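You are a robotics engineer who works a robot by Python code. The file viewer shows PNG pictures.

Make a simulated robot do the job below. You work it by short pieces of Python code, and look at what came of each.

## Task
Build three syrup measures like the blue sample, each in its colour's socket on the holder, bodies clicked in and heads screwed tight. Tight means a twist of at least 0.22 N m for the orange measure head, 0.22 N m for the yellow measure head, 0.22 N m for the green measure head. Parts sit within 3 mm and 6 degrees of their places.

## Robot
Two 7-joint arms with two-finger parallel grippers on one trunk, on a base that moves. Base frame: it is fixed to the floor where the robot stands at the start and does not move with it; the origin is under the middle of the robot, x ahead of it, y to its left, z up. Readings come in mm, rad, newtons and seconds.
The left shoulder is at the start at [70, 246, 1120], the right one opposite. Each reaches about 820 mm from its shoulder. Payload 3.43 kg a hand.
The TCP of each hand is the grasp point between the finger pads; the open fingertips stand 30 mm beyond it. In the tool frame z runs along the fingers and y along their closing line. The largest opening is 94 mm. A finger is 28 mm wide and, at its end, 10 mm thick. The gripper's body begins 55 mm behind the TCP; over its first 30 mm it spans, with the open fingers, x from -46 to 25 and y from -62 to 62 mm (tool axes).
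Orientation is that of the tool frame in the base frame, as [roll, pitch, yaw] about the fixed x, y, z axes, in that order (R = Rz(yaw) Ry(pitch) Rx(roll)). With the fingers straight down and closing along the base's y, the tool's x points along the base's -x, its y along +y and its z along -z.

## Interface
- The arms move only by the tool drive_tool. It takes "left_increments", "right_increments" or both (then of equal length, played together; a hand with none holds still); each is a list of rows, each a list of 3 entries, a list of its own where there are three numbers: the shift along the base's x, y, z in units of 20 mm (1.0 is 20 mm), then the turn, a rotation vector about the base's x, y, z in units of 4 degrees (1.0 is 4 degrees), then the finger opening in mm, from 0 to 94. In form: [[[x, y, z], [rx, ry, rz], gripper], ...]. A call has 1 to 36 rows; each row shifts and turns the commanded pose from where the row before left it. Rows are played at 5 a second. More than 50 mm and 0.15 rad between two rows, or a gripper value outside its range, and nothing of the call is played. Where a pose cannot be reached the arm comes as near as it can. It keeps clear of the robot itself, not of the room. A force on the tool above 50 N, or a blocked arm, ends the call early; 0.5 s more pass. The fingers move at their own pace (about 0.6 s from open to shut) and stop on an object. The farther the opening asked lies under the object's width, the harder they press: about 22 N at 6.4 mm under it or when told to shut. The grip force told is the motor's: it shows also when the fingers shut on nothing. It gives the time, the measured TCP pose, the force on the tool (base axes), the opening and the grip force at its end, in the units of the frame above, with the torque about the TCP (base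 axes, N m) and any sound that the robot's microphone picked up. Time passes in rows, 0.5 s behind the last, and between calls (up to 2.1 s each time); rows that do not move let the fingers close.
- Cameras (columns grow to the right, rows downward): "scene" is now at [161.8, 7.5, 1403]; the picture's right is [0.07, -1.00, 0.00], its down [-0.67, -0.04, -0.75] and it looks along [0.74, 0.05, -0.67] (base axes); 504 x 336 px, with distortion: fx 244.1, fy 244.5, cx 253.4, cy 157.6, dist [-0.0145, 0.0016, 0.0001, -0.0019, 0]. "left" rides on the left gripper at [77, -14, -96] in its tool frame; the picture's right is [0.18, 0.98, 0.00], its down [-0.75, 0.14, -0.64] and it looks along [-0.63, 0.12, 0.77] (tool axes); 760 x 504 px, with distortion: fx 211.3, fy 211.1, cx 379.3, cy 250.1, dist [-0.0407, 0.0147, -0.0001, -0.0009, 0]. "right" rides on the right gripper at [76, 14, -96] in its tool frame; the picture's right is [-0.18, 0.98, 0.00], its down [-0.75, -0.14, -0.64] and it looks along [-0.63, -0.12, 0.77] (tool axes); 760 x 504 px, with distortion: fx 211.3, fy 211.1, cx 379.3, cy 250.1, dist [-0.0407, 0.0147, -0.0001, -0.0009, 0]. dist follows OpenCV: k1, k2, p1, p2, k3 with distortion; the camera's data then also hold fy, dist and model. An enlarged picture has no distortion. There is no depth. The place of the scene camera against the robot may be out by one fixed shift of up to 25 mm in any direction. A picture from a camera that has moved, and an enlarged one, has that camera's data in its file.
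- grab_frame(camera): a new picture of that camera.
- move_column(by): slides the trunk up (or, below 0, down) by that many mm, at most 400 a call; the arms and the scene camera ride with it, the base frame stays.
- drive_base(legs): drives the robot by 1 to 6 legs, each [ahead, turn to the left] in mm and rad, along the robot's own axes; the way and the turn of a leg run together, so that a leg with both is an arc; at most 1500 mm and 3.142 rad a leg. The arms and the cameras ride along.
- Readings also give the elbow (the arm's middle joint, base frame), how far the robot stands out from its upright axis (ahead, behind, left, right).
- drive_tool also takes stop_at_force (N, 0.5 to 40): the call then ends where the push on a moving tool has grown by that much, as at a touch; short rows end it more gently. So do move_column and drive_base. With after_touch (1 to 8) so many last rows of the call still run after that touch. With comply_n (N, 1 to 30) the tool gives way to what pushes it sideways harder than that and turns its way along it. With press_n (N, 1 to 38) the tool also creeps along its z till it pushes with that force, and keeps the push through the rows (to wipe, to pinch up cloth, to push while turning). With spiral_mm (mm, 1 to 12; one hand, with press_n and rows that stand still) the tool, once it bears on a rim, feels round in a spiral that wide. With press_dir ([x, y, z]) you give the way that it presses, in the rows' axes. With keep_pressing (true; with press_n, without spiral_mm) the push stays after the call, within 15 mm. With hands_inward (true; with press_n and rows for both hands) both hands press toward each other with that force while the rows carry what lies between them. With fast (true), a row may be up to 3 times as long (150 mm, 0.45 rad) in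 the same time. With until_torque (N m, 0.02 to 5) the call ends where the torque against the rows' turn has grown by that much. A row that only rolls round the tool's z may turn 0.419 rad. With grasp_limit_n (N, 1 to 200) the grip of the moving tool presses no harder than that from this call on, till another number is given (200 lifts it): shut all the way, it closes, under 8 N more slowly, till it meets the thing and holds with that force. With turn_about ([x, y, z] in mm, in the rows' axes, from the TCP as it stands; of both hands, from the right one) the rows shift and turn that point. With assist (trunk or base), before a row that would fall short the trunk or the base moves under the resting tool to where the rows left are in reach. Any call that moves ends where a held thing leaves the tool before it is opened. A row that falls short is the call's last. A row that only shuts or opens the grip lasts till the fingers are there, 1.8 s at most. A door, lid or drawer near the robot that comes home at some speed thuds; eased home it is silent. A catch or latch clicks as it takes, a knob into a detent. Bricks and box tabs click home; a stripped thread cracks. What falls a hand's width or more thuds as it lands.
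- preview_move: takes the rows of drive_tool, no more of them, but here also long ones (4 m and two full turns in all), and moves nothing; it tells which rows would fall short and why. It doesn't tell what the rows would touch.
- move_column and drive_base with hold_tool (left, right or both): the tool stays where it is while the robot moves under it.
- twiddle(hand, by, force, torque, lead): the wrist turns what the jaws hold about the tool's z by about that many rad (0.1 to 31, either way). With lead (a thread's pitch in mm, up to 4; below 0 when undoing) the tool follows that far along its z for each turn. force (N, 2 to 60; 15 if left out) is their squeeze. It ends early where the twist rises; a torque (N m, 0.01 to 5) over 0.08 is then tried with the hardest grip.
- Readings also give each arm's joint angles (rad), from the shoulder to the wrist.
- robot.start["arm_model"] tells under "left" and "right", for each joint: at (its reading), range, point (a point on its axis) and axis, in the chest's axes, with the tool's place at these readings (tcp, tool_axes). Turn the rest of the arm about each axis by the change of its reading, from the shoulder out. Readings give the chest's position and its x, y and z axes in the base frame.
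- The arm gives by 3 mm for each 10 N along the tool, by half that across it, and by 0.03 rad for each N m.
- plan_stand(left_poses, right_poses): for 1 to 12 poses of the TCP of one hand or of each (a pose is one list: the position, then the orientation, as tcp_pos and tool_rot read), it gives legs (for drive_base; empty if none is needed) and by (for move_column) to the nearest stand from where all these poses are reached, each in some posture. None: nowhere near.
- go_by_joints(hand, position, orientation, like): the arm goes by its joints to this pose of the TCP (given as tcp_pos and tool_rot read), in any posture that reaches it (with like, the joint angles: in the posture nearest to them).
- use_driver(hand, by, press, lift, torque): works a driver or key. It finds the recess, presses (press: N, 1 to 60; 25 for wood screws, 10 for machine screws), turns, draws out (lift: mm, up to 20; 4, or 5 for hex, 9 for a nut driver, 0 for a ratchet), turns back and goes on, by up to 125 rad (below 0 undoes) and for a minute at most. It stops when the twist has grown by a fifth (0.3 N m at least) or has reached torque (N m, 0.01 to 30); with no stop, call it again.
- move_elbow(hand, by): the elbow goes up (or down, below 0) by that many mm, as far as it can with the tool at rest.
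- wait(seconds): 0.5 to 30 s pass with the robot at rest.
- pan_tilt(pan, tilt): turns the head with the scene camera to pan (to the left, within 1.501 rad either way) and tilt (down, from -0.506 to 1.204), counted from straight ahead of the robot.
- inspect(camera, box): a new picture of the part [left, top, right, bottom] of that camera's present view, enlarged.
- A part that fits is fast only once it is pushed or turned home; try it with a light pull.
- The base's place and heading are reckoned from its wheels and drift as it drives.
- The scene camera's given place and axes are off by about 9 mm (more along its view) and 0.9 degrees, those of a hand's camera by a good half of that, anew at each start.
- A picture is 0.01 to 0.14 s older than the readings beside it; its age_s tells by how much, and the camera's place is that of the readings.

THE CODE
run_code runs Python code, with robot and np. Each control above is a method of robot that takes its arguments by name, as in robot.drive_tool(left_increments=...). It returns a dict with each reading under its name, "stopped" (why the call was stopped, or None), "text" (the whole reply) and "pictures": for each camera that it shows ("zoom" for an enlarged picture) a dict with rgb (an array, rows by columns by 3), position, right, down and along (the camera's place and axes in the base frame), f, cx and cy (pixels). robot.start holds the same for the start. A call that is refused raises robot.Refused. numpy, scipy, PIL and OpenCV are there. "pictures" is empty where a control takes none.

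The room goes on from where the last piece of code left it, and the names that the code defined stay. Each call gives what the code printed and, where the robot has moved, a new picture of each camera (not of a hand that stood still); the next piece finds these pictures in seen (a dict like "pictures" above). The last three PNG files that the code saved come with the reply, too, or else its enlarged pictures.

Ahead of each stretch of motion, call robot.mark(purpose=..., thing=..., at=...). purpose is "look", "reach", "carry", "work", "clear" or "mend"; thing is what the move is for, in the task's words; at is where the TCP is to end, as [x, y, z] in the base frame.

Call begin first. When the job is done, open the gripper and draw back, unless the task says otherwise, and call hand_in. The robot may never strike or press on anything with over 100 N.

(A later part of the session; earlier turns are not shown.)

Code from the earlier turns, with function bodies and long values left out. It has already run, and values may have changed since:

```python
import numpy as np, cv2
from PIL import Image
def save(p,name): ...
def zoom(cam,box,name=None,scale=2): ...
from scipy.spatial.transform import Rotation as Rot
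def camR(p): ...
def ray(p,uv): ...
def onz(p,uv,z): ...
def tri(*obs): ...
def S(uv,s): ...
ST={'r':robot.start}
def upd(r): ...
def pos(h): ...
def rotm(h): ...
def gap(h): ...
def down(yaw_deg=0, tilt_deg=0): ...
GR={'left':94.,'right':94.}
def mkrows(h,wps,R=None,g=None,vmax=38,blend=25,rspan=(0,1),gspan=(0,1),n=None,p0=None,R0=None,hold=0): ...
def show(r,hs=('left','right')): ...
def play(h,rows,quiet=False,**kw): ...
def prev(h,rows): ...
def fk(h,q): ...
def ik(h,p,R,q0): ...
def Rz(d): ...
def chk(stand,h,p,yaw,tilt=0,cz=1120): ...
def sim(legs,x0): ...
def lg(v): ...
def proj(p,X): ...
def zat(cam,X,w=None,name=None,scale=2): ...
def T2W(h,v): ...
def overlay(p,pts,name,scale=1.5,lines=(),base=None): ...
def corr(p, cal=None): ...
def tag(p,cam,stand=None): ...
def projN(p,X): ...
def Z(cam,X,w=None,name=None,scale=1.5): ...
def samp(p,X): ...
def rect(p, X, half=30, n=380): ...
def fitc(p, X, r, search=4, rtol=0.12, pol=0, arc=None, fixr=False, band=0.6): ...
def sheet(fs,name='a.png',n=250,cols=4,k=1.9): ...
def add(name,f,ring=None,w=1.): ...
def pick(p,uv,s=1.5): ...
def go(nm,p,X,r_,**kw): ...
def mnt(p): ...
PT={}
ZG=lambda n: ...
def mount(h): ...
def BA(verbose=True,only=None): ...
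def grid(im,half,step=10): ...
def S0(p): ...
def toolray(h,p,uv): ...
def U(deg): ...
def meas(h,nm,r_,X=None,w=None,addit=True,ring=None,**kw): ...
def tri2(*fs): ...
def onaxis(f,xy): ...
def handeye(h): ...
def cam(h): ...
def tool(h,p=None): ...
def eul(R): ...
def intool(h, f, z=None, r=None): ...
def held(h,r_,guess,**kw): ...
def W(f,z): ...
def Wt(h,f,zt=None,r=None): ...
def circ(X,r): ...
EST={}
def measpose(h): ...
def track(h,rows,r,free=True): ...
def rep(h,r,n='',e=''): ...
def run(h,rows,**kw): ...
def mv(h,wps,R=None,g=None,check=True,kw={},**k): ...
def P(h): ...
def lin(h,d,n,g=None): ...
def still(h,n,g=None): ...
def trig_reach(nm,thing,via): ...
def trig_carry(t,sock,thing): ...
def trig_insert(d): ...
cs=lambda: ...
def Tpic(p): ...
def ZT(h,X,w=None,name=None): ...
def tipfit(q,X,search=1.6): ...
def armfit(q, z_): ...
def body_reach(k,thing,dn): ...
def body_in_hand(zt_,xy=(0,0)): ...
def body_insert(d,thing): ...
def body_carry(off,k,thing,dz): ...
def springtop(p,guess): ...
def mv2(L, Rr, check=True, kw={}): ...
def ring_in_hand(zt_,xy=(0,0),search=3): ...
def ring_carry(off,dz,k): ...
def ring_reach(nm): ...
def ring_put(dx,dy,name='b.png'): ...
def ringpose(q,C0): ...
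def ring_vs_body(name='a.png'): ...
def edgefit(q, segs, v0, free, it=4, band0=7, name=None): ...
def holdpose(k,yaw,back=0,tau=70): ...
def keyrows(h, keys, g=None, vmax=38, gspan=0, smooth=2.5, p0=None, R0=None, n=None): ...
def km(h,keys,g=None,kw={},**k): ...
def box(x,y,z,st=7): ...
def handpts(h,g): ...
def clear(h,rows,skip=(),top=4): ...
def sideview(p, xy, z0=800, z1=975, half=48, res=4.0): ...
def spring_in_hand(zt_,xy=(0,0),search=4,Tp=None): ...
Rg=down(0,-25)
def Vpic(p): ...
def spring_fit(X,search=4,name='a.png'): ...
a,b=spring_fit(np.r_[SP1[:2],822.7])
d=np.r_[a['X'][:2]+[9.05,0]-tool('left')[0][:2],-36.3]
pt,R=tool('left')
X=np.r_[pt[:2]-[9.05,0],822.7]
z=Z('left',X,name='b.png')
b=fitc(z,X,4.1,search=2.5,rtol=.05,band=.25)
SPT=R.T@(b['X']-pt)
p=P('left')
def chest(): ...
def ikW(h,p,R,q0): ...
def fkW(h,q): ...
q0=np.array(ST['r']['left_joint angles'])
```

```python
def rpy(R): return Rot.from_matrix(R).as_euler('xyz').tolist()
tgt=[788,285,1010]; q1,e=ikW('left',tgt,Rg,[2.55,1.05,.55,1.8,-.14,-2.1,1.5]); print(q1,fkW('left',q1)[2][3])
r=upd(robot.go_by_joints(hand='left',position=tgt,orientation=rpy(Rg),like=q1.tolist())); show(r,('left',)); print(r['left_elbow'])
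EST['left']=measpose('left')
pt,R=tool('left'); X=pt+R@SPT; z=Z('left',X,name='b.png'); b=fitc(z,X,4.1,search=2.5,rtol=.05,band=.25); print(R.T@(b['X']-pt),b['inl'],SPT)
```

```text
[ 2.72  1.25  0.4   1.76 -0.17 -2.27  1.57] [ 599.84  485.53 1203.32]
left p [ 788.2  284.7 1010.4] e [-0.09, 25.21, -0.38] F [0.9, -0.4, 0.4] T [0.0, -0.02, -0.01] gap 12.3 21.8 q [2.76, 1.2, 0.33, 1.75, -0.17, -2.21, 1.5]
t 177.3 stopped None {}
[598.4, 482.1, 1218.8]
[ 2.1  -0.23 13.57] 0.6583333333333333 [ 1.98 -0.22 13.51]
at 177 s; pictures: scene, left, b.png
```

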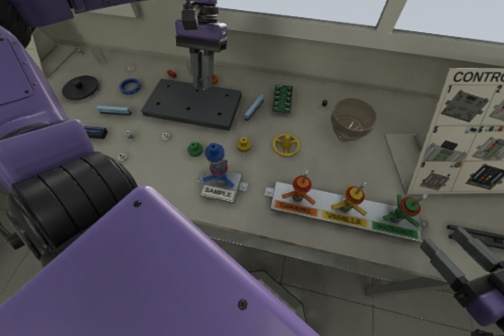

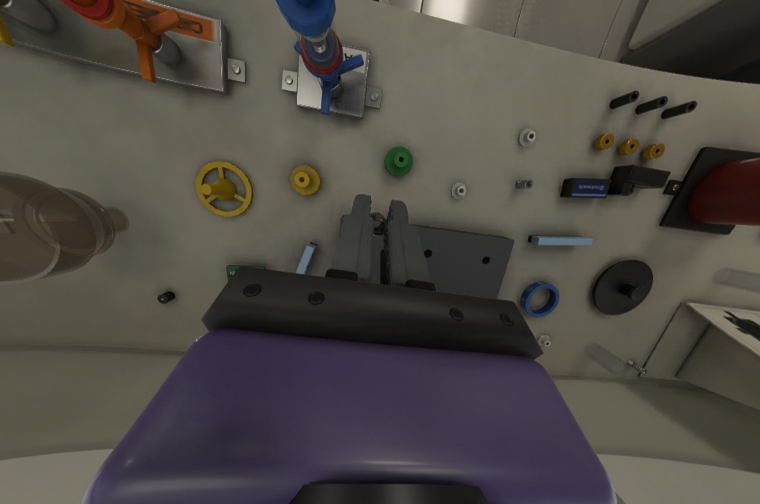

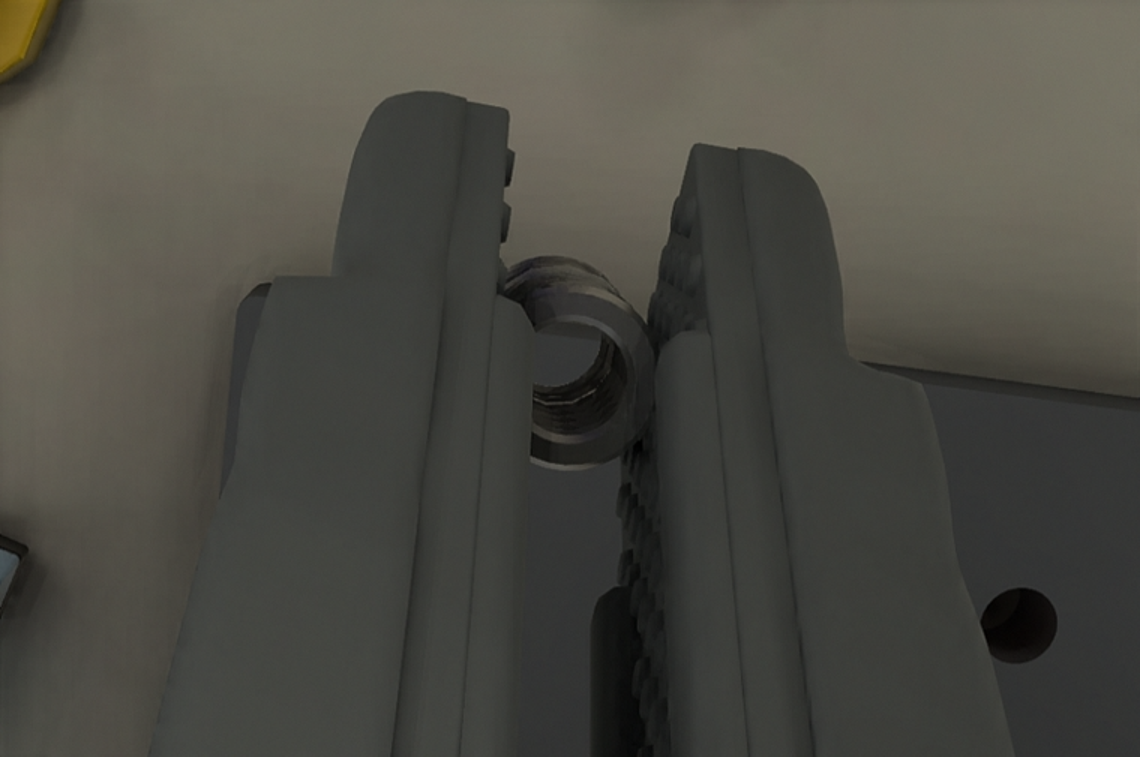

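```python
R=Rg; tg=np.r_[PT['sockY'][:2],983.]; tg[:2]-=(R@SPT)[:2]
rows=keyrows('left',[([735,80,1010],Rg),(tg+[8,25,18],Rg),(tg,Rg)]); clear('left',rows)
robot.mark(purpose='carry',thing='spring',at=[tg[0],tg[1],926])
r=km('left',[([735,80,1010],Rg),(tg+[8,25,18],Rg),(tg,Rg)])
pt,R=tool('left'); X=pt+R@SPT; z=Z('left',X-[0,0,15],name='b.png')
def sv(k,z0=880,z1=975,w=127,zc=None,half=30,res=6):
    xy=PT['sock'+k][:2]; p_=Z('right',np.r_[xy,zc or (z0+z1)/2],w=w); return sideview(p_,xy,z0,z1,half,res)
Image.fromarray(sv('Y',905,985)).save('a.png')
```

```text
clearance [('rodY', (11.1, 13)), ('rodO', (50.6, 9)), ('flangeY', (58.9, 13)), ('sample2', (84.1, 4))]
left 14 at [647.37 -98.41 983.21] dev [ 0.3  -1.17  0.51] eul [ 0.   24.89  0.17] F [0.0, 0.4, 0.1] T [-0.01, -0.04, 0.03] gap 12.3 22.8 q [2.21, 0.24, 0.91, 1.62, -0.03, -1.46, 1.7] t 180.6
   elbow [662.4, 209.7, 1275.3]
at 181 s; pictures: scene, left, b.png, a.png
```

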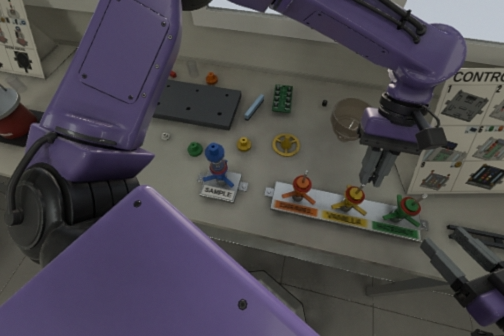

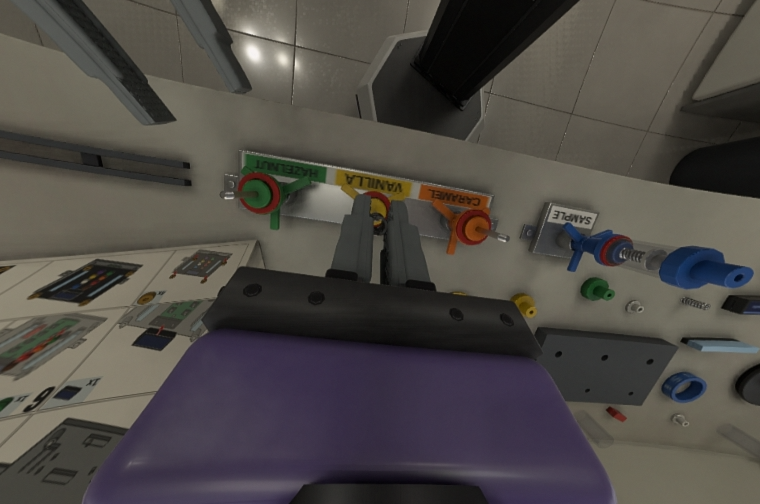

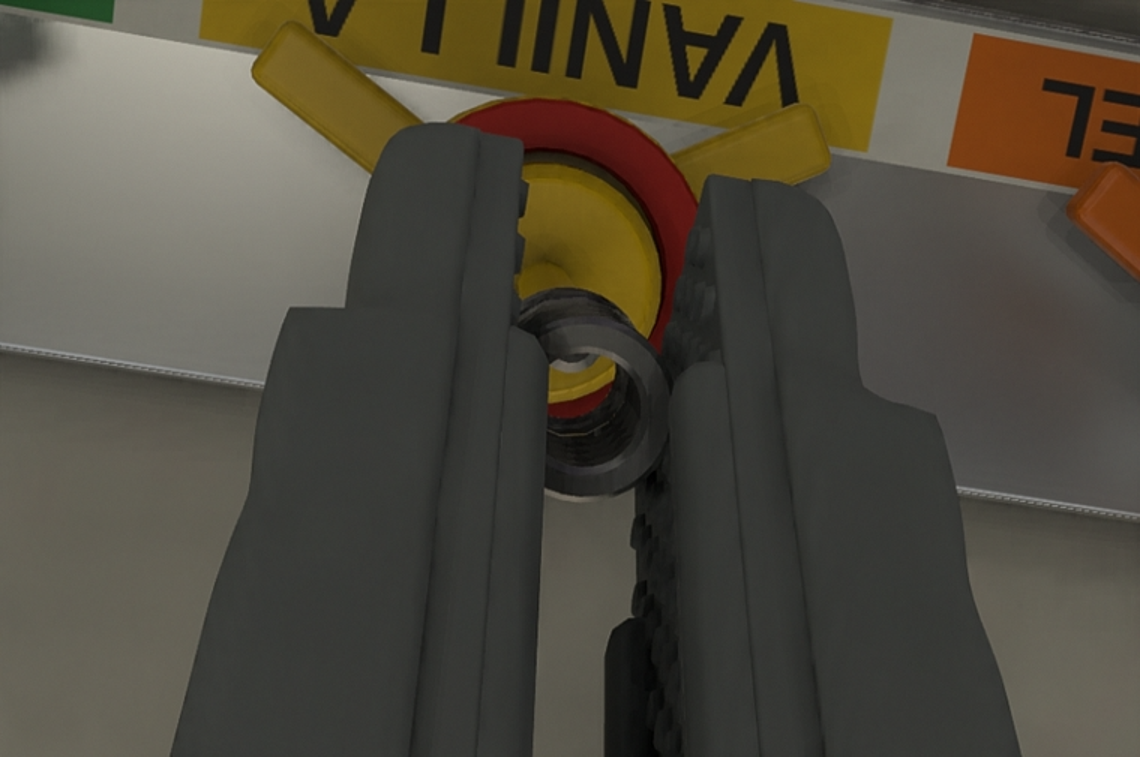

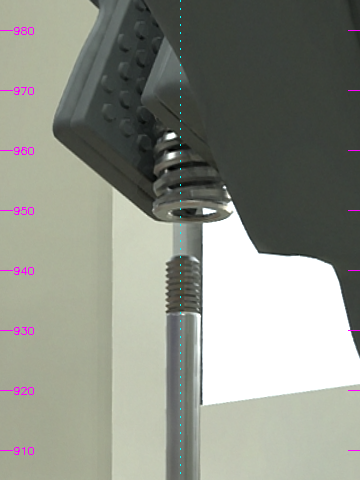

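```python
top=fitc(z,X,4.1,search=1.5,rtol=.05,band=.25); 
bot=fitc(z,top['X']-[0,0,23.5],4.0,search=2,fixr=True,arc=(-50,60),band=.25)
boss=fitc(z,np.r_[PT['sockY'][:2],890],12.6,search=3,rtol=.05,arc=(60,200),band=.3)
tip=fitc(z,np.r_[boss['X'][:2],938.3],3.0,search=1.5,fixr=True,arc=(-20,50),band=.2)
for n,f in(('top',top),('bot',bot),('boss',boss),('tip',tip)): print(n,f['X'],round(f['r'],2),round(f['inl'],2))
sheet([('top',top),('bot',bot),('boss',boss),('tip',tip)],n=250,k=1.8)
c=cam('right')['position']; dd=PT['sockY'][:2]-c[:2]; dd/=np.linalg.norm(dd); print('right dir',dd[1],-dd[0])
```

```text
top [640.21 -99.3  971.57] 4.07 0.65
bot [638.6  -98.65 948.07] 4.0 0.5
boss [638.87 -98.37 890.  ] 13.28 0.91
tip [638.07 -98.55 938.3 ] 3.0 0.85
right dir 0.7409452413355226 -0.6715654468048845
at 181 s; pictures: a.png
```

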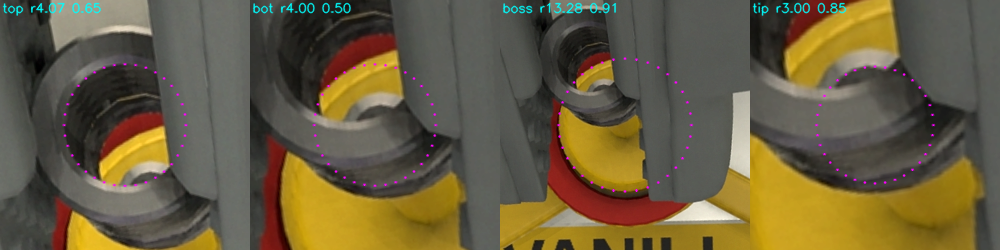

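```python
r=run('left',lin('left',[-1.7,.75,-3],1)+lin('left',[0,0,-52.5],11),stop_at_force=4)
Image.fromarray(sv('Y',870,950)).save('a.png')
```

```text
left 12 at [645.49 -97.05 966.91] dev [-0.19  0.6  39.21] eul [ 0.03 24.83  0.28] F [-0.1, 0.2, 1.0] T [-0.01, -0.03, 0.0] gap 12.3 22.5 q [2.19, 0.23, 0.89, 1.64, -0.06, -1.41, 1.68] t 182.3
   stopped: stopped in row 6 (left hand): the force on the tool changed by as much as was asked; the commanded pose now lies on the row's line, as far along as the tool got {'stopped in row 6 (left hand)': "the force on the tool changed by as much as was asked; the commanded pose now lies on the row's line, as far along as the tool got"}
at 182 s; pictures: scene, left, a.png
```

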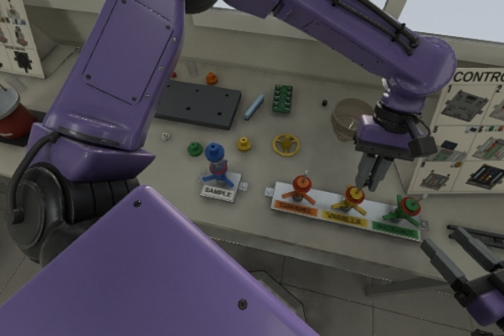

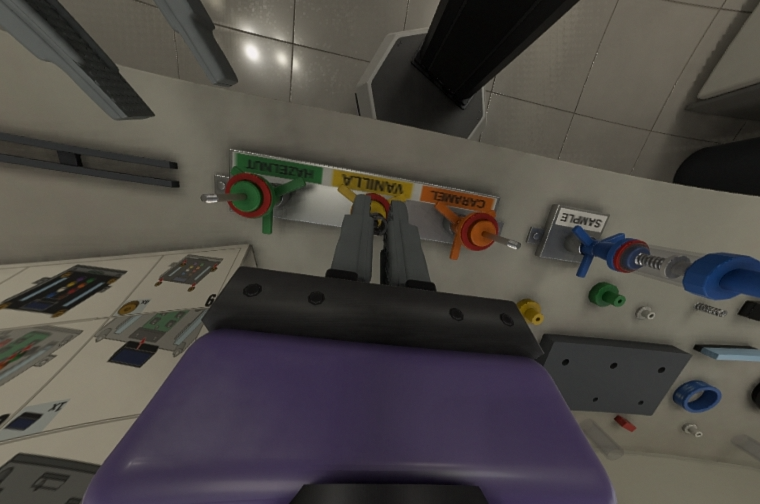

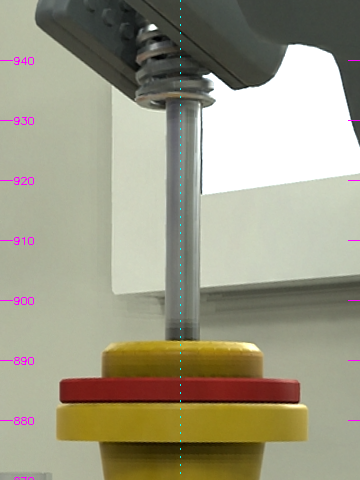

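```python
pt,R=tool('left'); X=pt+R@SPT; z=Z('left',X-[0,0,12],name='b.png')
top=fitc(z,X,4.1,search=2.5,rtol=.05,band=.25); print(R.T@(top['X']-pt),SPT)
boss=fitc(z,np.r_[PT['sockY'][:2],889.5],13.2,search=3,fixr=True,arc=(60,200),band=.3)
tip=fitc(z,np.r_[boss['X'][:2],939.5],1.9,search=2,fixr=True,band=.2,arc=(-90,100))
for n,f in(('top',top),('boss',boss),('tip',tip)): print(n,f['X'],round(f['r'],2),round(f['inl'],2))
sheet([('top',top),('boss',boss),('tip',tip)],n=250,k=2.2)
```

```text
[ 2.04 -0.2  13.54] [ 1.98 -0.22 13.51]
top [637.67 -97.02 955.57] 4.07 0.68
boss [638.43 -97.62 889.5 ] 13.2 0.76
tip [638.93 -96.6  939.5 ] 1.9 0.48
at 182 s; pictures: b.png, a.png
```

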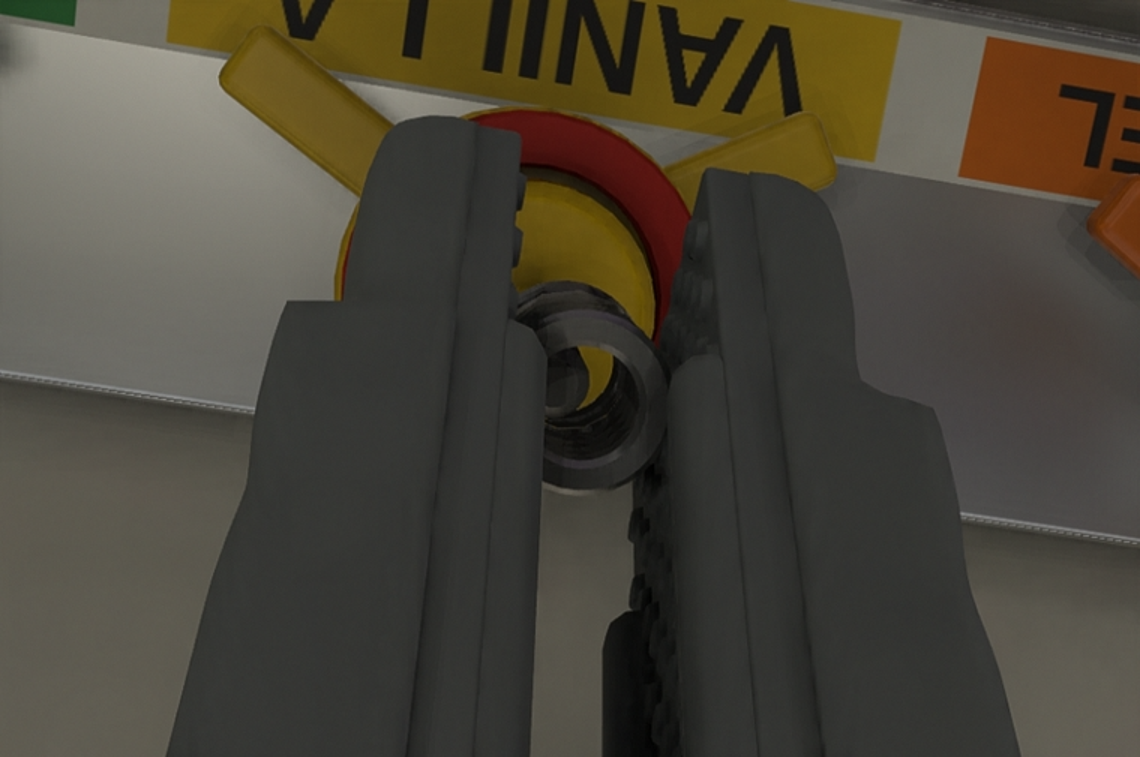

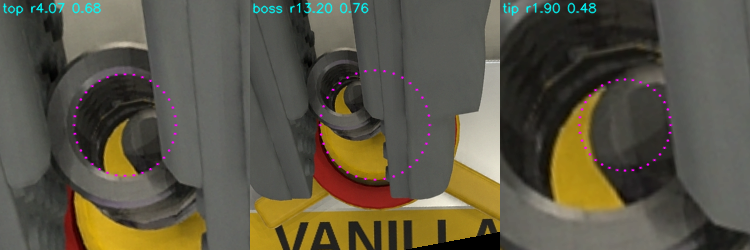

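```python
r=run('left',lin('left',[.7,-.7,0],1)+lin('left',[0,0,927.3-P('left')[2]],9),stop_at_force=5)
Image.fromarray(sv('Y',870,950)).save('a.png')
```

```text
left 10 at [646.4  -98.1  966.76] dev [ 0.22 -0.34 39.46] eul [ 0.03 24.77  0.36] F [-0.4, 1.2, 0.2] T [0.03, -0.01, -0.01] gap 12.3 22.2 q [2.19, 0.22, 0.88, 1.63, -0.05, -1.41, 1.68] t 183.5
   stopped: stopped in row 4 (left hand): the force on the tool changed by as much as was asked; the commanded pose now lies on the row's line, as far along as the tool got {'stopped in row 4 (left hand)': "the force on the tool changed by as much as was asked; the commanded pose now lies on the row's line, as far along as the tool got"}
at 184 s; pictures: scene, a.png
```

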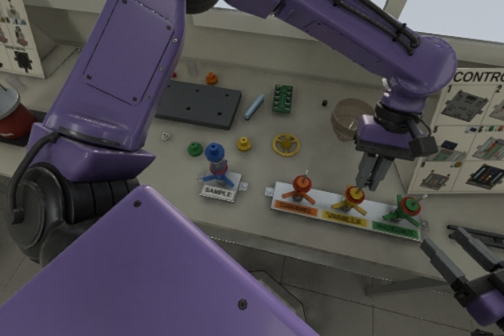

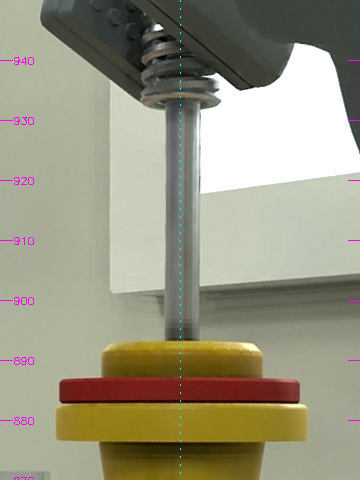

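```python
xy=PT['sockY'][:2]; p_=Z('right',np.r_[xy,935]); 
im=sideview(p_,xy,918,950,16,18)
pt,R=tool('left'); X=pt+R@SPT; z=Z('left',X-[0,0,12])
top=fitc(z,X,4.1,search=2.5,rtol=.05,band=.25); print(R.T@(top['X']-pt),top['X'])
boss=fitc(z,np.r_[PT['sockY'][:2],889.5],13.2,search=3,fixr=True,arc=(60,200),band=.3); print(boss['X'])
im2=grid(rect(z,np.r_[top['X'][:2],936],8,576),8,1)
Image.fromarray(np.hstack([im[:576],im2[:im.shape[0]]])).save('a.png')
Z('scene',np.r_[xy,930],name='b.png',scale=2);
```

```text
[ 2.07 -0.23 13.55] [638.89 -98.98 954.56]
[639.03 -99.12 889.5 ]
at 184 s; pictures: a.png, b.png
```

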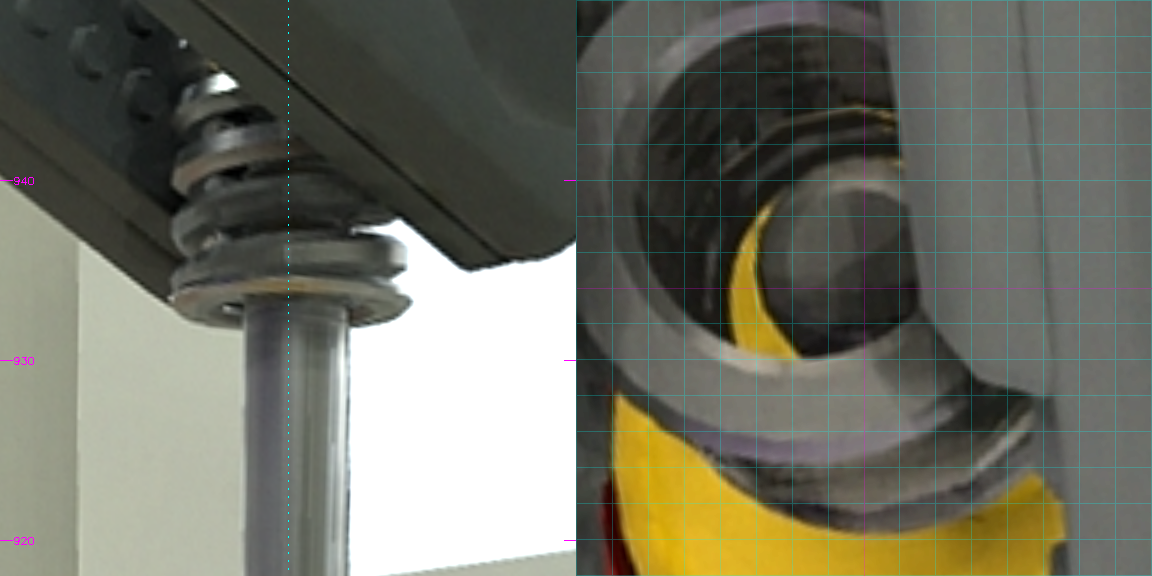

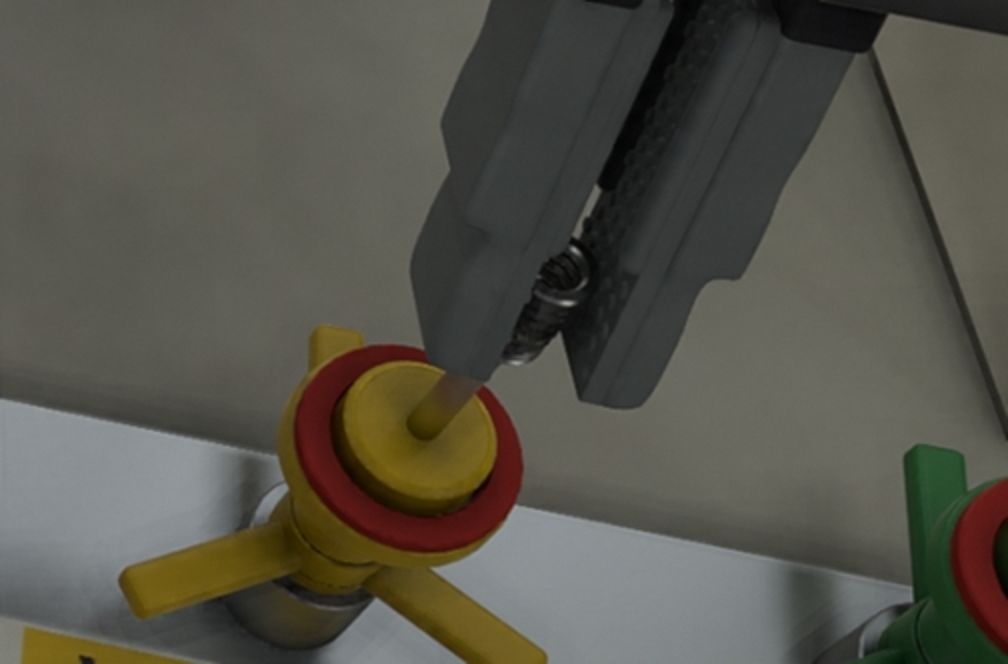

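```python
r=run('left',lin('left',[.15,-.55,0],1)+still('left',1)+lin('left',[0,0,-6],5)+lin('left',[0,0,927.5-P('left')[2]+6],7),stop_at_force=5)
Image.fromarray(sv('Y',870,950)).save('a.png')
```

```text
left 14 at [646.14 -98.44 927.75] dev [-1.03  0.52  0.63] eul [ 0.03 24.75  0.41] F [-0.7, -0.4, -0.8] T [-0.02, 0.0, -0.03] gap 12.3 22.2 q [2.13, 0.2, 0.84, 1.64, -0.11, -1.32, 1.62] t 186.8
at 187 s; pictures: scene, left, a.png
```

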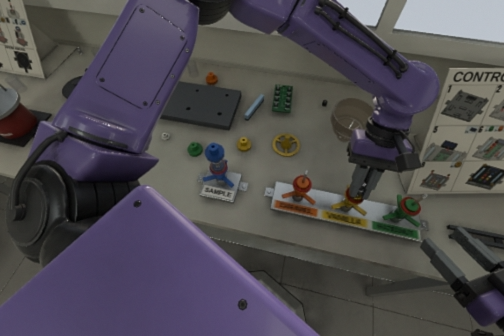

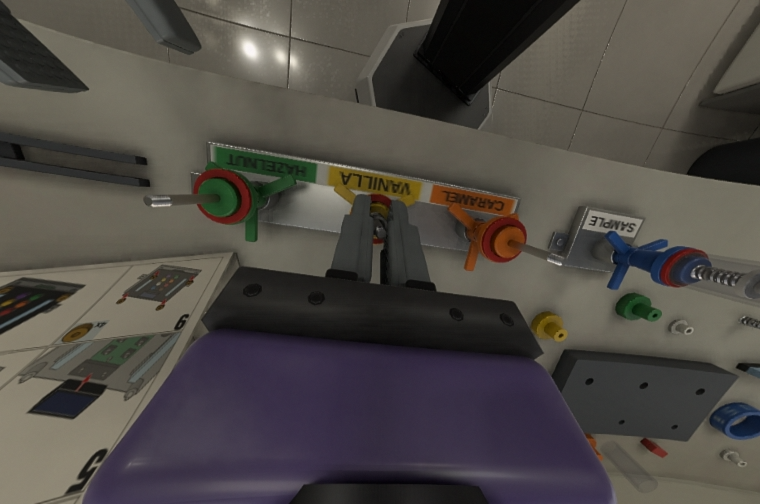

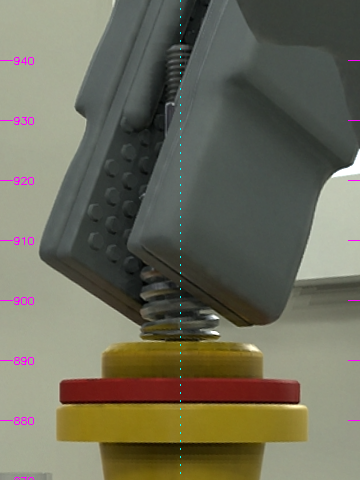

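```python
robot.mark(purpose='clear',thing='spring',at=(P('left')+[0,0,85]).tolist())
run('left',still('left',1,32)+mkrows('left',[P('left')+[12,0,85]],g=32,p0=P('left'),R0=EST['left'][1]))
Image.fromarray(sv('Y',870,950)).save('a.png')
def simj(h,q1,n=7,skip=()):
    q0=np.array(ST['r'][h+'_joint angles']); ps=[fkW(h,q0+(q1-q0)*t) for t in np.linspace(0,1,25)]
    rows=[[((b[0]-a[0])/20).tolist(),(np.degrees(Rot.from_matrix(b[1]@a[1].T).as_rotvec())/4).tolist(),GR[h]] for a,b in zip(ps[:-1],ps[1:])]
    print([p_[0].round(0).tolist() for p_ in ps[::24//(n-1)]]); print('elbow z',[int(p_[2][3][2]) for p_ in ps[::6]]); return clear(h,rows,skip)
SP2=np.array([708.2,517.3,799])
q1,e=ikW('left',SP2+[0,0,105],down(0),[2.75,.7,-1.0,2.,.3,-.6,-.6]); print(q1,e); simj('left',q1)
```

```text
left 6 at [ 657.29  -99.   1012.49] dev [-2.13 -1.4  -0.67] eul [ 0.02 24.7   0.45] F [0.4, -0.3, -0.4] T [0.03, -0.03, -0.02] gap 31.3 0.0 q [2.26, 0.23, 0.9, 1.58, 0.05, -1.54, 1.71] t 188.7
[ 2.87  0.45 -1.1   2.05  0.27 -0.67 -0.63] 0.0001224854346913296
[[656.0, -100.0, 1014.0], [721.0, -25.0, 967.0], [775.0, 72.0, 937.0], [808.0, 184.0, 921.0], [810.0, 304.0, 914.0], [777.0, 419.0, 909.0], [708.0, 517.0, 904.0]]
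elbow z [1292, 1314, 1334, 1349, 1358]
clearance [('rodY', (33.8, 1)), ('rodO', (55.4, 3)), ('wheel', (57.4, 9)), ('funnel', (62.4, 5))]
at 189 s; pictures: scene, left, a.png
```

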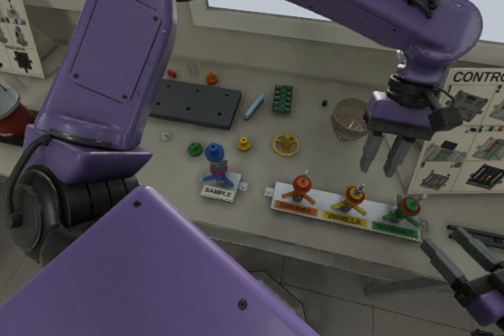

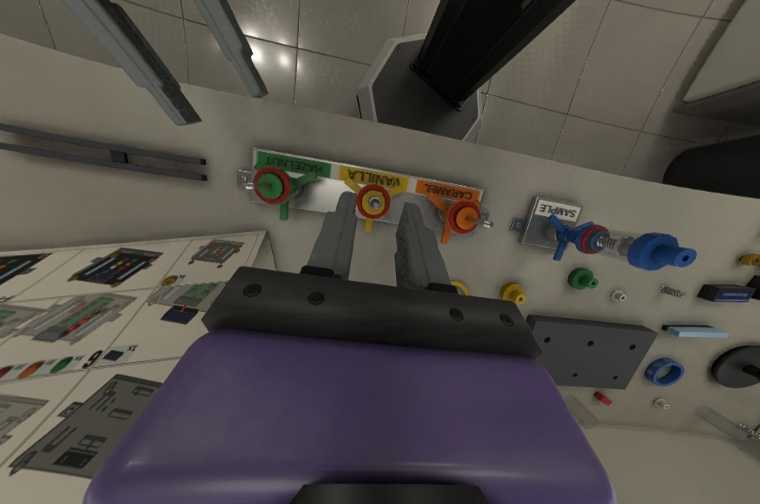

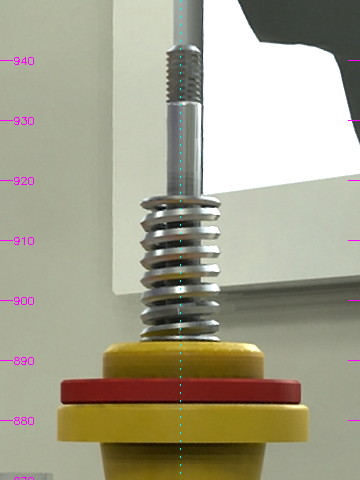

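```python
def gj(h,tgt,R,like,minc=25,skip=()):
    q1,e=ikW(h,tgt,R,like); assert e<.5,e
    c=simj(h,q1,skip=skip); assert c>minc
    r=upd(robot.go_by_joints(hand=h,position=list(map(float,tgt)),orientation=rpy(R),like=q1.tolist()))
    pm,Rm=measpose(h); EST[h]=(pm,Rot.from_rotvec(Rot.from_matrix(Rm@R.T).as_rotvec()*.5).as_matrix()@R); rep(h,r,'joints',pm-tgt); print('   elbow',r[h+'_elbow']); return r
robot.mark(purpose='reach',thing='spring',at=(SP2+[0,0,39]).tolist())
r=gj('left',SP2+[0,0,120],down(0),[2.75,.7,-1.0,2.,.3,-.6,-.6])
a,b=spring_fit(np.r_[SP2[:2],822.8])
assert a['inl']>.7
g=P('left')+np.r_[a['X'][:2]-tool('left')[0][:2],0]; g[2]=839
r=mv('left',[g+[0,0,30],g],down(0),30,vmax=22)
fs=spring_in_hand(822.8-P('left')[2],search=3); sheet(fs,'b.png',n=250,k=2)
```

```text
[[656.0, -100.0, 1014.0], [720.0, -24.0, 967.0], [774.0, 73.0, 939.0], [807.0, 186.0, 926.0], [809.0, 306.0, 922.0], [776.0, 420.0, 922.0], [708.0, 517.0, 919.0]]
elbow z [1292, 1316, 1337, 1355, 1365]
clearance [('rodY', (33.5, 1)), ('rodO', (54.5, 3)), ('wheel', (60.2, 9)), ('funnel', (64.5, 5))]
left joints at [707.31 516.77 919.1 ] dev [-0.89 -0.53  0.1 ] eul [ 0.01  0.02 -0.04] F [-0.4, 0.8, 0.2] T [-0.01, -0.01, -0.02] gap 31.3 0.0 q [2.88, 0.41, -1.11, 2.05, 0.3, -0.72, -0.63] t 192.2
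   elbow [554.0, 360.6, 1367.7]
spring in [705.02 518.73 822.8 ] 4.1 0.92 out [705.23 518.77 822.8 ] 6.21 0.96
left 6 at [704.94 517.79 838.51] dev [ 0.57  0.07 -1.23] eul [-0.03  0.06 -0.06] F [0.6, -0.2, -0.3] T [0.0, 0.01, 0.0] gap 29.7 0.0 q [2.7, 0.59, -1.03, 2.01, 0.4, -0.51, -0.83] t 193.9
spring in [  0.04   0.24 -15.71] 4.11 0.88 out [  0.43   0.31 -15.71] 6.24 0.96 foot [  1.1    0.45 -39.21] 0.96
at 194 s; pictures: scene, left, a.png, b.png
```

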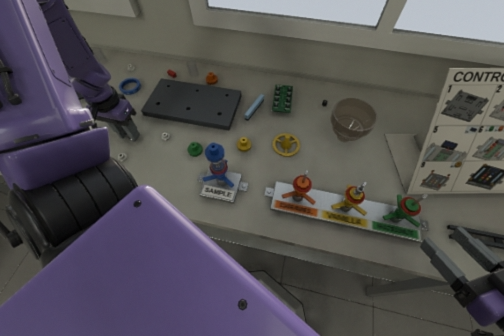

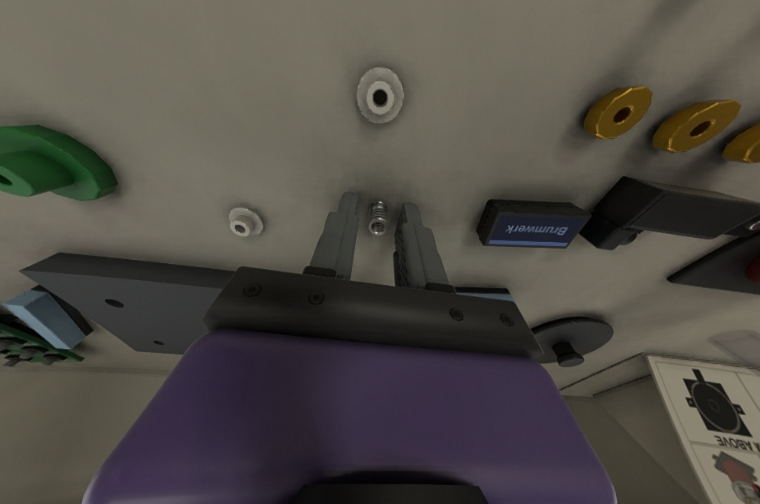

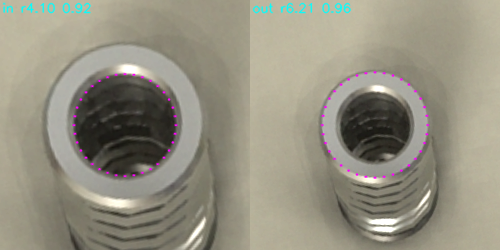

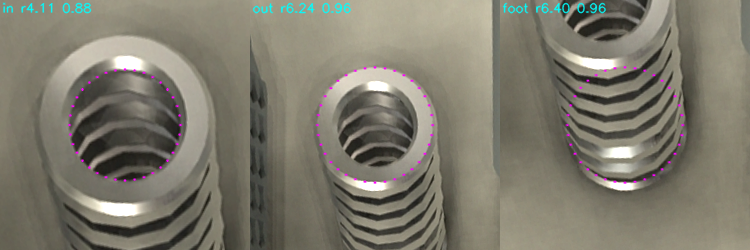

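```python
run('left',lin('left',[.3,.3,0],1,6)+still('left',2,6))
p=P('left'); SB=p[2]-799          # TCP height over the spring's foot
def over(k,z): return np.r_[PT['sock'+k][:2],z]
tg=over('G',939.5+7+SB); Rp=down(-62)
keys=[(p+[0,0,50],down(0)),([790,330,950],down(-15)),([770,120,1000],down(-38)),(tg+[12,45,22],Rp),(tg,Rp)]
clear('left',keyrows('left',keys))
robot.mark(purpose='carry',thing='spring',at=over('G',891+SB).tolist())
r=km('left',keys)
def align_views(k,zb,name='a.png',span=16):
    # right camera: side view round the part's foot (zb); left camera: view in the plane through the axis, square to its fingers
    xy=PT['sock'+k][:2]; p_=Z('right',np.r_[xy,zb-3]); res=288/span
    a=sideview(p_,xy,zb-20,zb+12,span,res)
    pt,R=tool('left'); z=Z('left',np.r_[pt[:2],zb]); q=Tpic(z)
    yy,zz=np.meshgrid(np.arange(span,-span,-1/res),np.arange(zb+22,zb-42,-2/res)-pt[2])
    b=np.clip(np.nan_to_num(samp(q,np.stack([0*yy,yy,zz],-1)))*1.7,0,255).astype(np.uint8).copy()
    for y in range(0,b.shape[0],8): b[y:y+2,288]=(0,255,255)
    h=min(a.shape[0],b.shape[0]); Image.fromarray(np.hstack([a[:h,:576],b[:h,:576]])).save(name)
    dd=xy-p_['position'][:2]; dd/=np.linalg.norm(dd); print('px/mm',res,'| side view right =',np.round([dd[1],-dd[0]],2),'| left view right =',np.round(-R[:2,1],2))
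    return p_,z
pr_,pl_=align_views('G',948)
```

```text
left 3 at [705.27 517.99 838.17] dev [ 0.08 -0.25 -0.84] eul [-0.05  0.09 -0.11] F [-0.1, -0.4, -0.9] T [0.01, 0.01, -0.01] gap 12.2 15.3 q [2.7, 0.59, -1.03, 2.01, 0.4, -0.51, -0.83] t 194.8
   stopped: None {'left_mean force': [0.07, 0.22, -0.4]}
clearance [('table', (11.5, 0)), ('rodG', (15.7, 24)), ('rodY', (40.1, 20)), ('flangeG', (64.7, 24))]
left 25 at [ 641.79 -213.27  985.25] dev [-0.37 -0.5  -1.04] eul [  0.02  -0.05 -61.93] F [-0.2, -0.7, -0.8] T [0.02, -0.02, 0.01] gap 12.2 14.7 q [2.36, -0.28, 0.8, 1.33, -0.06, -1.3, 0.68] t 200.7
   elbow [573.8, 92.3, 1300.0]
px/mm 18.0 | side view right = [ 0.44 -0.9 ] | left view right = [-0.88 -0.47]
at 201 s; pictures: scene, left, a.png
```

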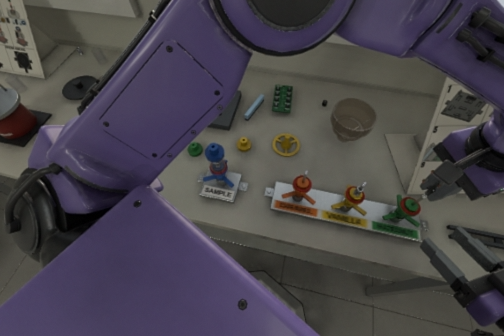

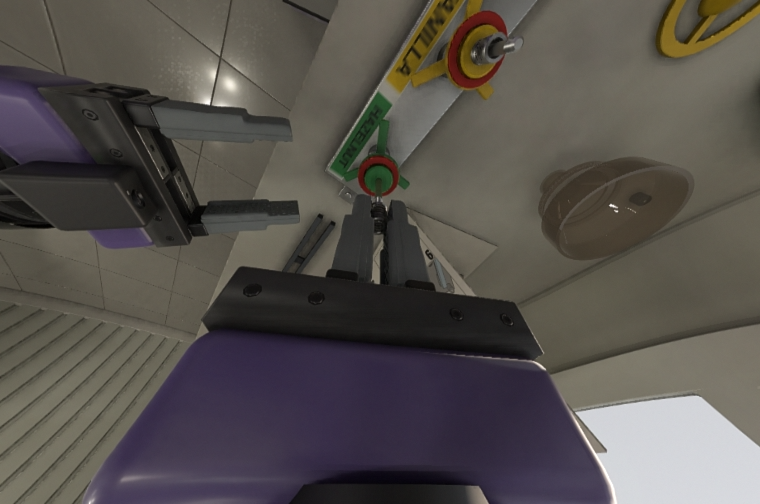

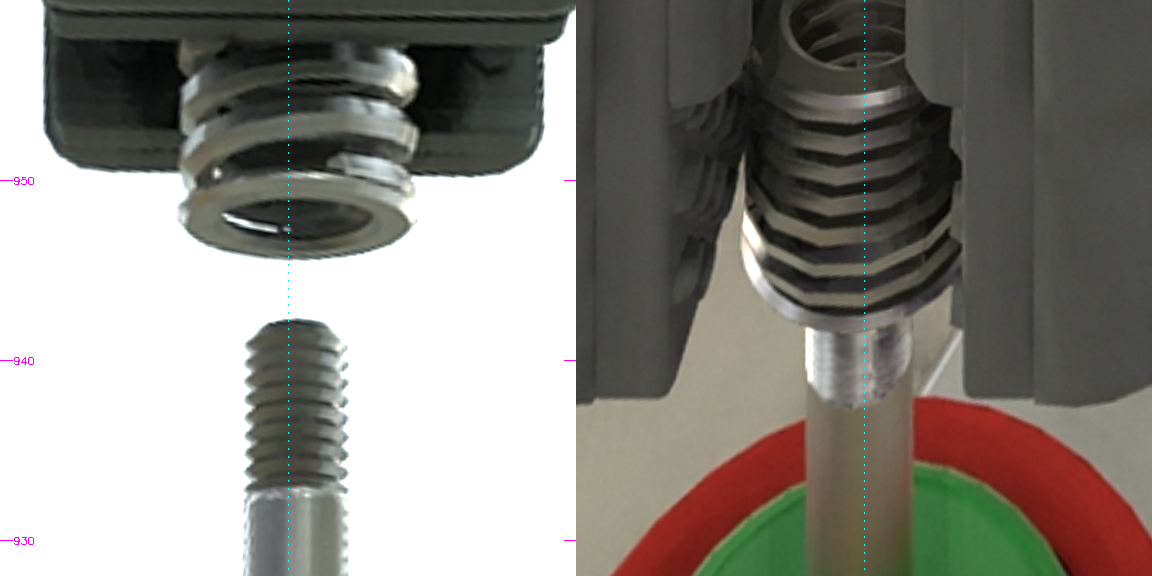

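```python
r=run('left',lin('left',[.26,.14,-12.5],4),stop_at_force=5)
pr_,pl_=align_views('G',936)
```

```text
left 4 at [ 641.79 -213.04  972.81] dev [-0.64  0.23  0.13] eul [  0.05  -0.07 -61.89] F [0.5, 0.2, -0.4] T [0.01, -0.01, 0.01] gap 12.2 15.7 q [2.31, -0.26, 0.83, 1.34, -0.14, -1.29, 0.71] t 202.1
px/mm 18.0 | side view right = [ 0.44 -0.9 ] | left view right = [-0.88 -0.47]
at 202 s; pictures: scene, left, a.png
```

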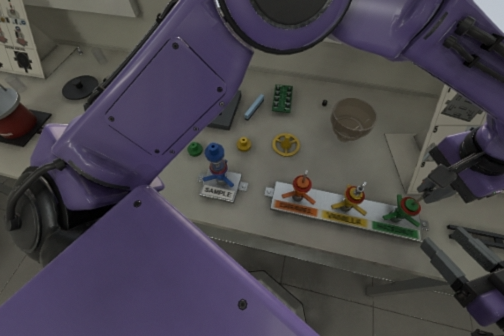

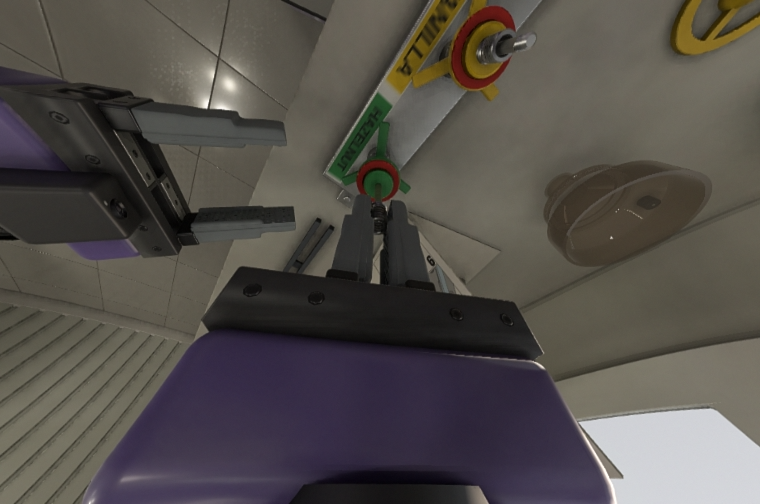

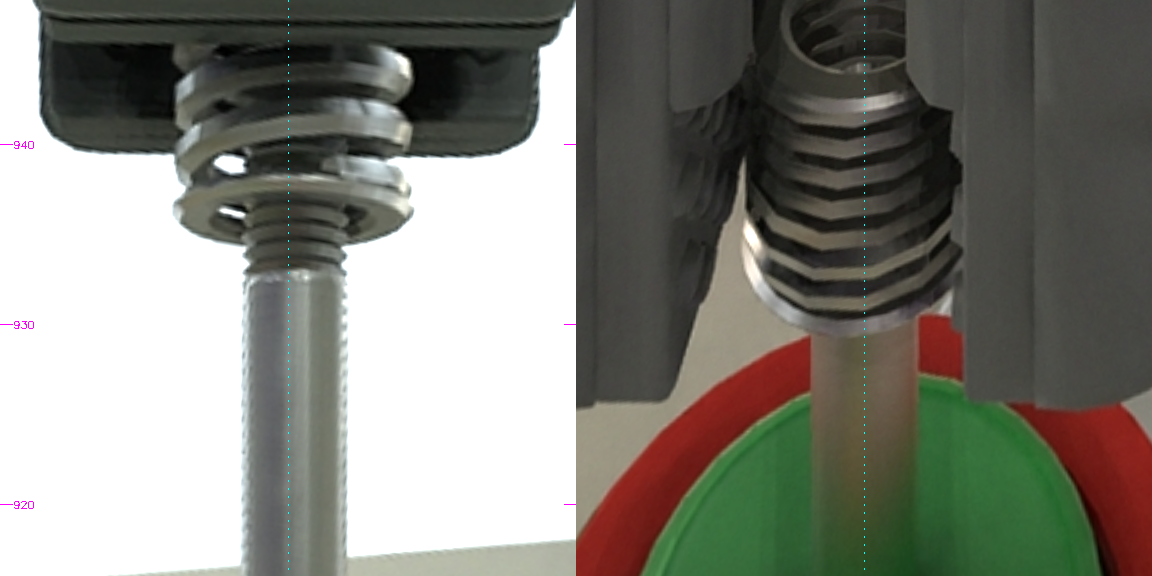

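```python
r=run('left',lin('left',[0,0,-7],4)+lin('left',[0,0,-35.5],7),stop_at_force=5)
assert not r['stopped']
robot.mark(purpose='clear',thing='spring',at=(P('left')+[0,0,60]).tolist())
run('left',still('left',1,32))
def disc_fit(X,search=3,name='a.png'):
    z=Z('left',X-[0,0,4]); a=fitc(z,X,3.55,search=search,rtol=.08,band=.25,pol=1); b=fitc(z,a['X']+[0,0,.6],6.8,search=.8,rtol=.08,band=.25,arc=(-100,100)); c=fitc(z,np.r_[a['X'][:2],X[2]-10.6],12,search=1.5,rtol=.06,band=.3,arc=(110,250))
    print('hole',a['X'],round(a['r'],2),round(a['inl'],2),'boss',b['X'],round(b['r'],2),round(b['inl'],2),'foot',c['X'],round(c['r'],2),round(c['inl'],2)); sheet([('hole',a),('boss',b),('foot',c)],name,n=220,k=1.6); return a,b,c
def to_disc(nm,yaw=0):
    p=P('left'); g=np.r_[PT[nm][:2]+[-.7,0],837]
    keys=[(p+[0,0,75],EST['left'][1]),([745,60,1000],down(-38)),([790,290,950],down(-12)),(g+[8,-12,65],down(yaw)),(g+[0,0,30],down(yaw)),(g,down(yaw))]
    assert clear('left',keyrows('left',keys,34),skip=('rodG','rodY','flangeG','flangeY'))>5
    robot.mark(purpose='reach',thing='valve disc',at=g.tolist())
    km('left',keys,34)
    a,b,c=disc_fit(PT[nm]); return b['X']-tool('left')[0]
d=to_disc('disc1'); print(d)
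Image.fromarray(np.hstack([sv('G',870,950),sv('Y',870,950)])).save('b.png')
```

```text
left 11 at [ 642.39 -213.3   929.94] dev [ 1.49 -0.65 -0.9 ] eul [  0.04  -0.1  -61.85] F [-0.2, 0.3, -0.4] T [-0.03, -0.02, -0.01] gap 12.2 15.4 q [2.21, -0.26, 0.82, 1.34, -0.26, -1.22, 0.74] t 204.9
left 1 at [ 642.41 -213.43  930.18] dev [ 0.06 -0.32  0.6 ] eul [  0.04  -0.12 -61.83] F [-0.6, -0.5, 0.3] T [-0.02, 0.0, -0.01] gap 32.1 0.1 q [2.22, -0.26, 0.82, 1.35, -0.26, -1.21, 0.74] t 205.4
   stopped: None {'left_mean force': [-0.45, 0.04, -0.32]}
clearance [('table', (8.0, 23)), ('other', (39.1, 0)), ('headG', (48.6, 23)), ('trigG', (55.5, 0))]
left 24 at [733.7  421.11 836.46] dev [ 2.27  2.98 -1.36] eul [ 0.03 -0.02 -0.07] F [-0.1, -0.6, 0.7] T [0.0, 0.03, -0.01] gap 34.1 0.0 q [2.76, 0.57, -0.77, 2.13, -0.17, -0.41, -0.14] t 210.8
   elbow [596.4, 379.2, 1330.6]
hole [733.44 420.67 809.71] 3.63 0.67 boss [733.3  420.43 810.31] 6.62 0.8 foot [732.67 420.59 799.11] 12.13 1.0
[ -1.82  -2.78 -24.68]
at 211 s; pictures: scene, left, a.png, b.png
```

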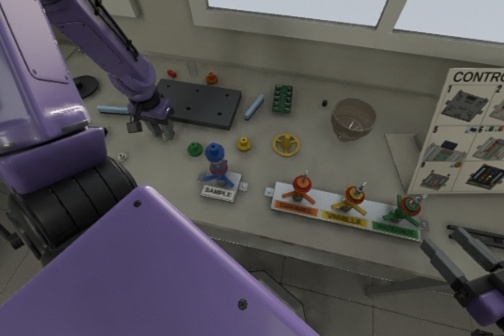

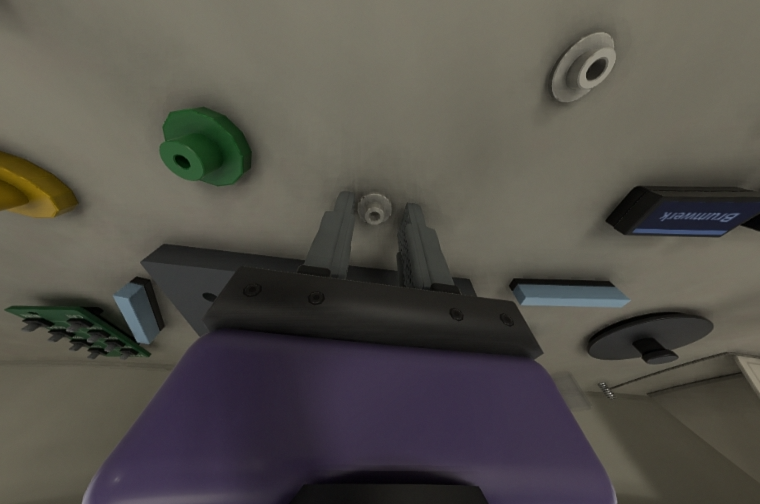

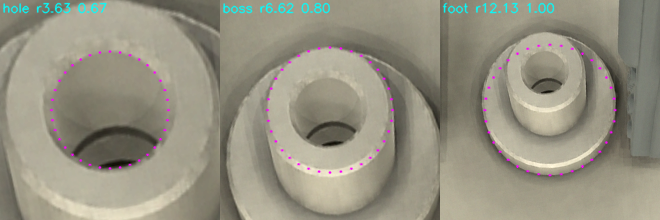

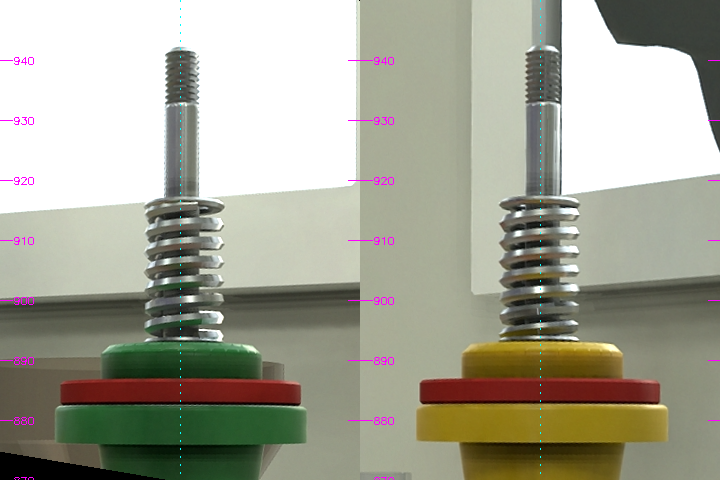

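```python
def disc_carry(d,k,yaw,pre=()):
    run('left',lin('left',d,2)+still('left',3,6))
    p=P('left'); SB=p[2]-798.7; tg=over(k,939.5+6+SB); Rp=down(yaw)
    keys=[(p+[0,0,50],EST['left'][1])]+list(pre)+[(tg+[12,45,22],Rp),(tg,Rp)]
    assert clear('left',keyrows('left',keys))>2
    robot.mark(purpose='carry',thing='valve disc',at=over(k,915+SB).tolist())
    km('left',keys); return SB
SB=disc_carry([-2.0,-2.6,-1.2],'G',-62,[([790,290,955],down(-18)),([770,110,1000],down(-38))])
pr_,pl_=align_views('G',948)
```

```text
left 5 at [731.87 418.73 835.7 ] dev [0.42 0.53 1.12] eul [ 0.06 -0.06 -0.12] F [0.3, 0.7, 0.5] T [0.03, 0.03, -0.01] gap 12.3 14.8 q [2.76, 0.56, -0.77, 2.14, -0.17, -0.4, -0.14] t 212.5
   stopped: None {'left_mean force': [0.0, 0.06, -0.16]}
clearance [('table', (8.8, 0)), ('rodG', (12.5, 22)), ('rodY', (38.4, 18)), ('headG', (57.7, 3))]
left 23 at [ 641.21 -213.13  983.3 ] dev [-1.83 -0.14  2.  ] eul [  0.01   0.01 -61.95] F [-0.1, 0.4, 0.4] T [-0.01, -0.01, -0.04] gap 12.3 14.6 q [2.36, -0.27, 0.81, 1.33, -0.07, -1.3, 0.68] t 217.6
   elbow [578.0, 91.7, 1302.1]
px/mm 18.0 | side view right = [ 0.44 -0.9 ] | left view right = [-0.88 -0.47]
at 218 s; pictures: scene, left, a.png
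```

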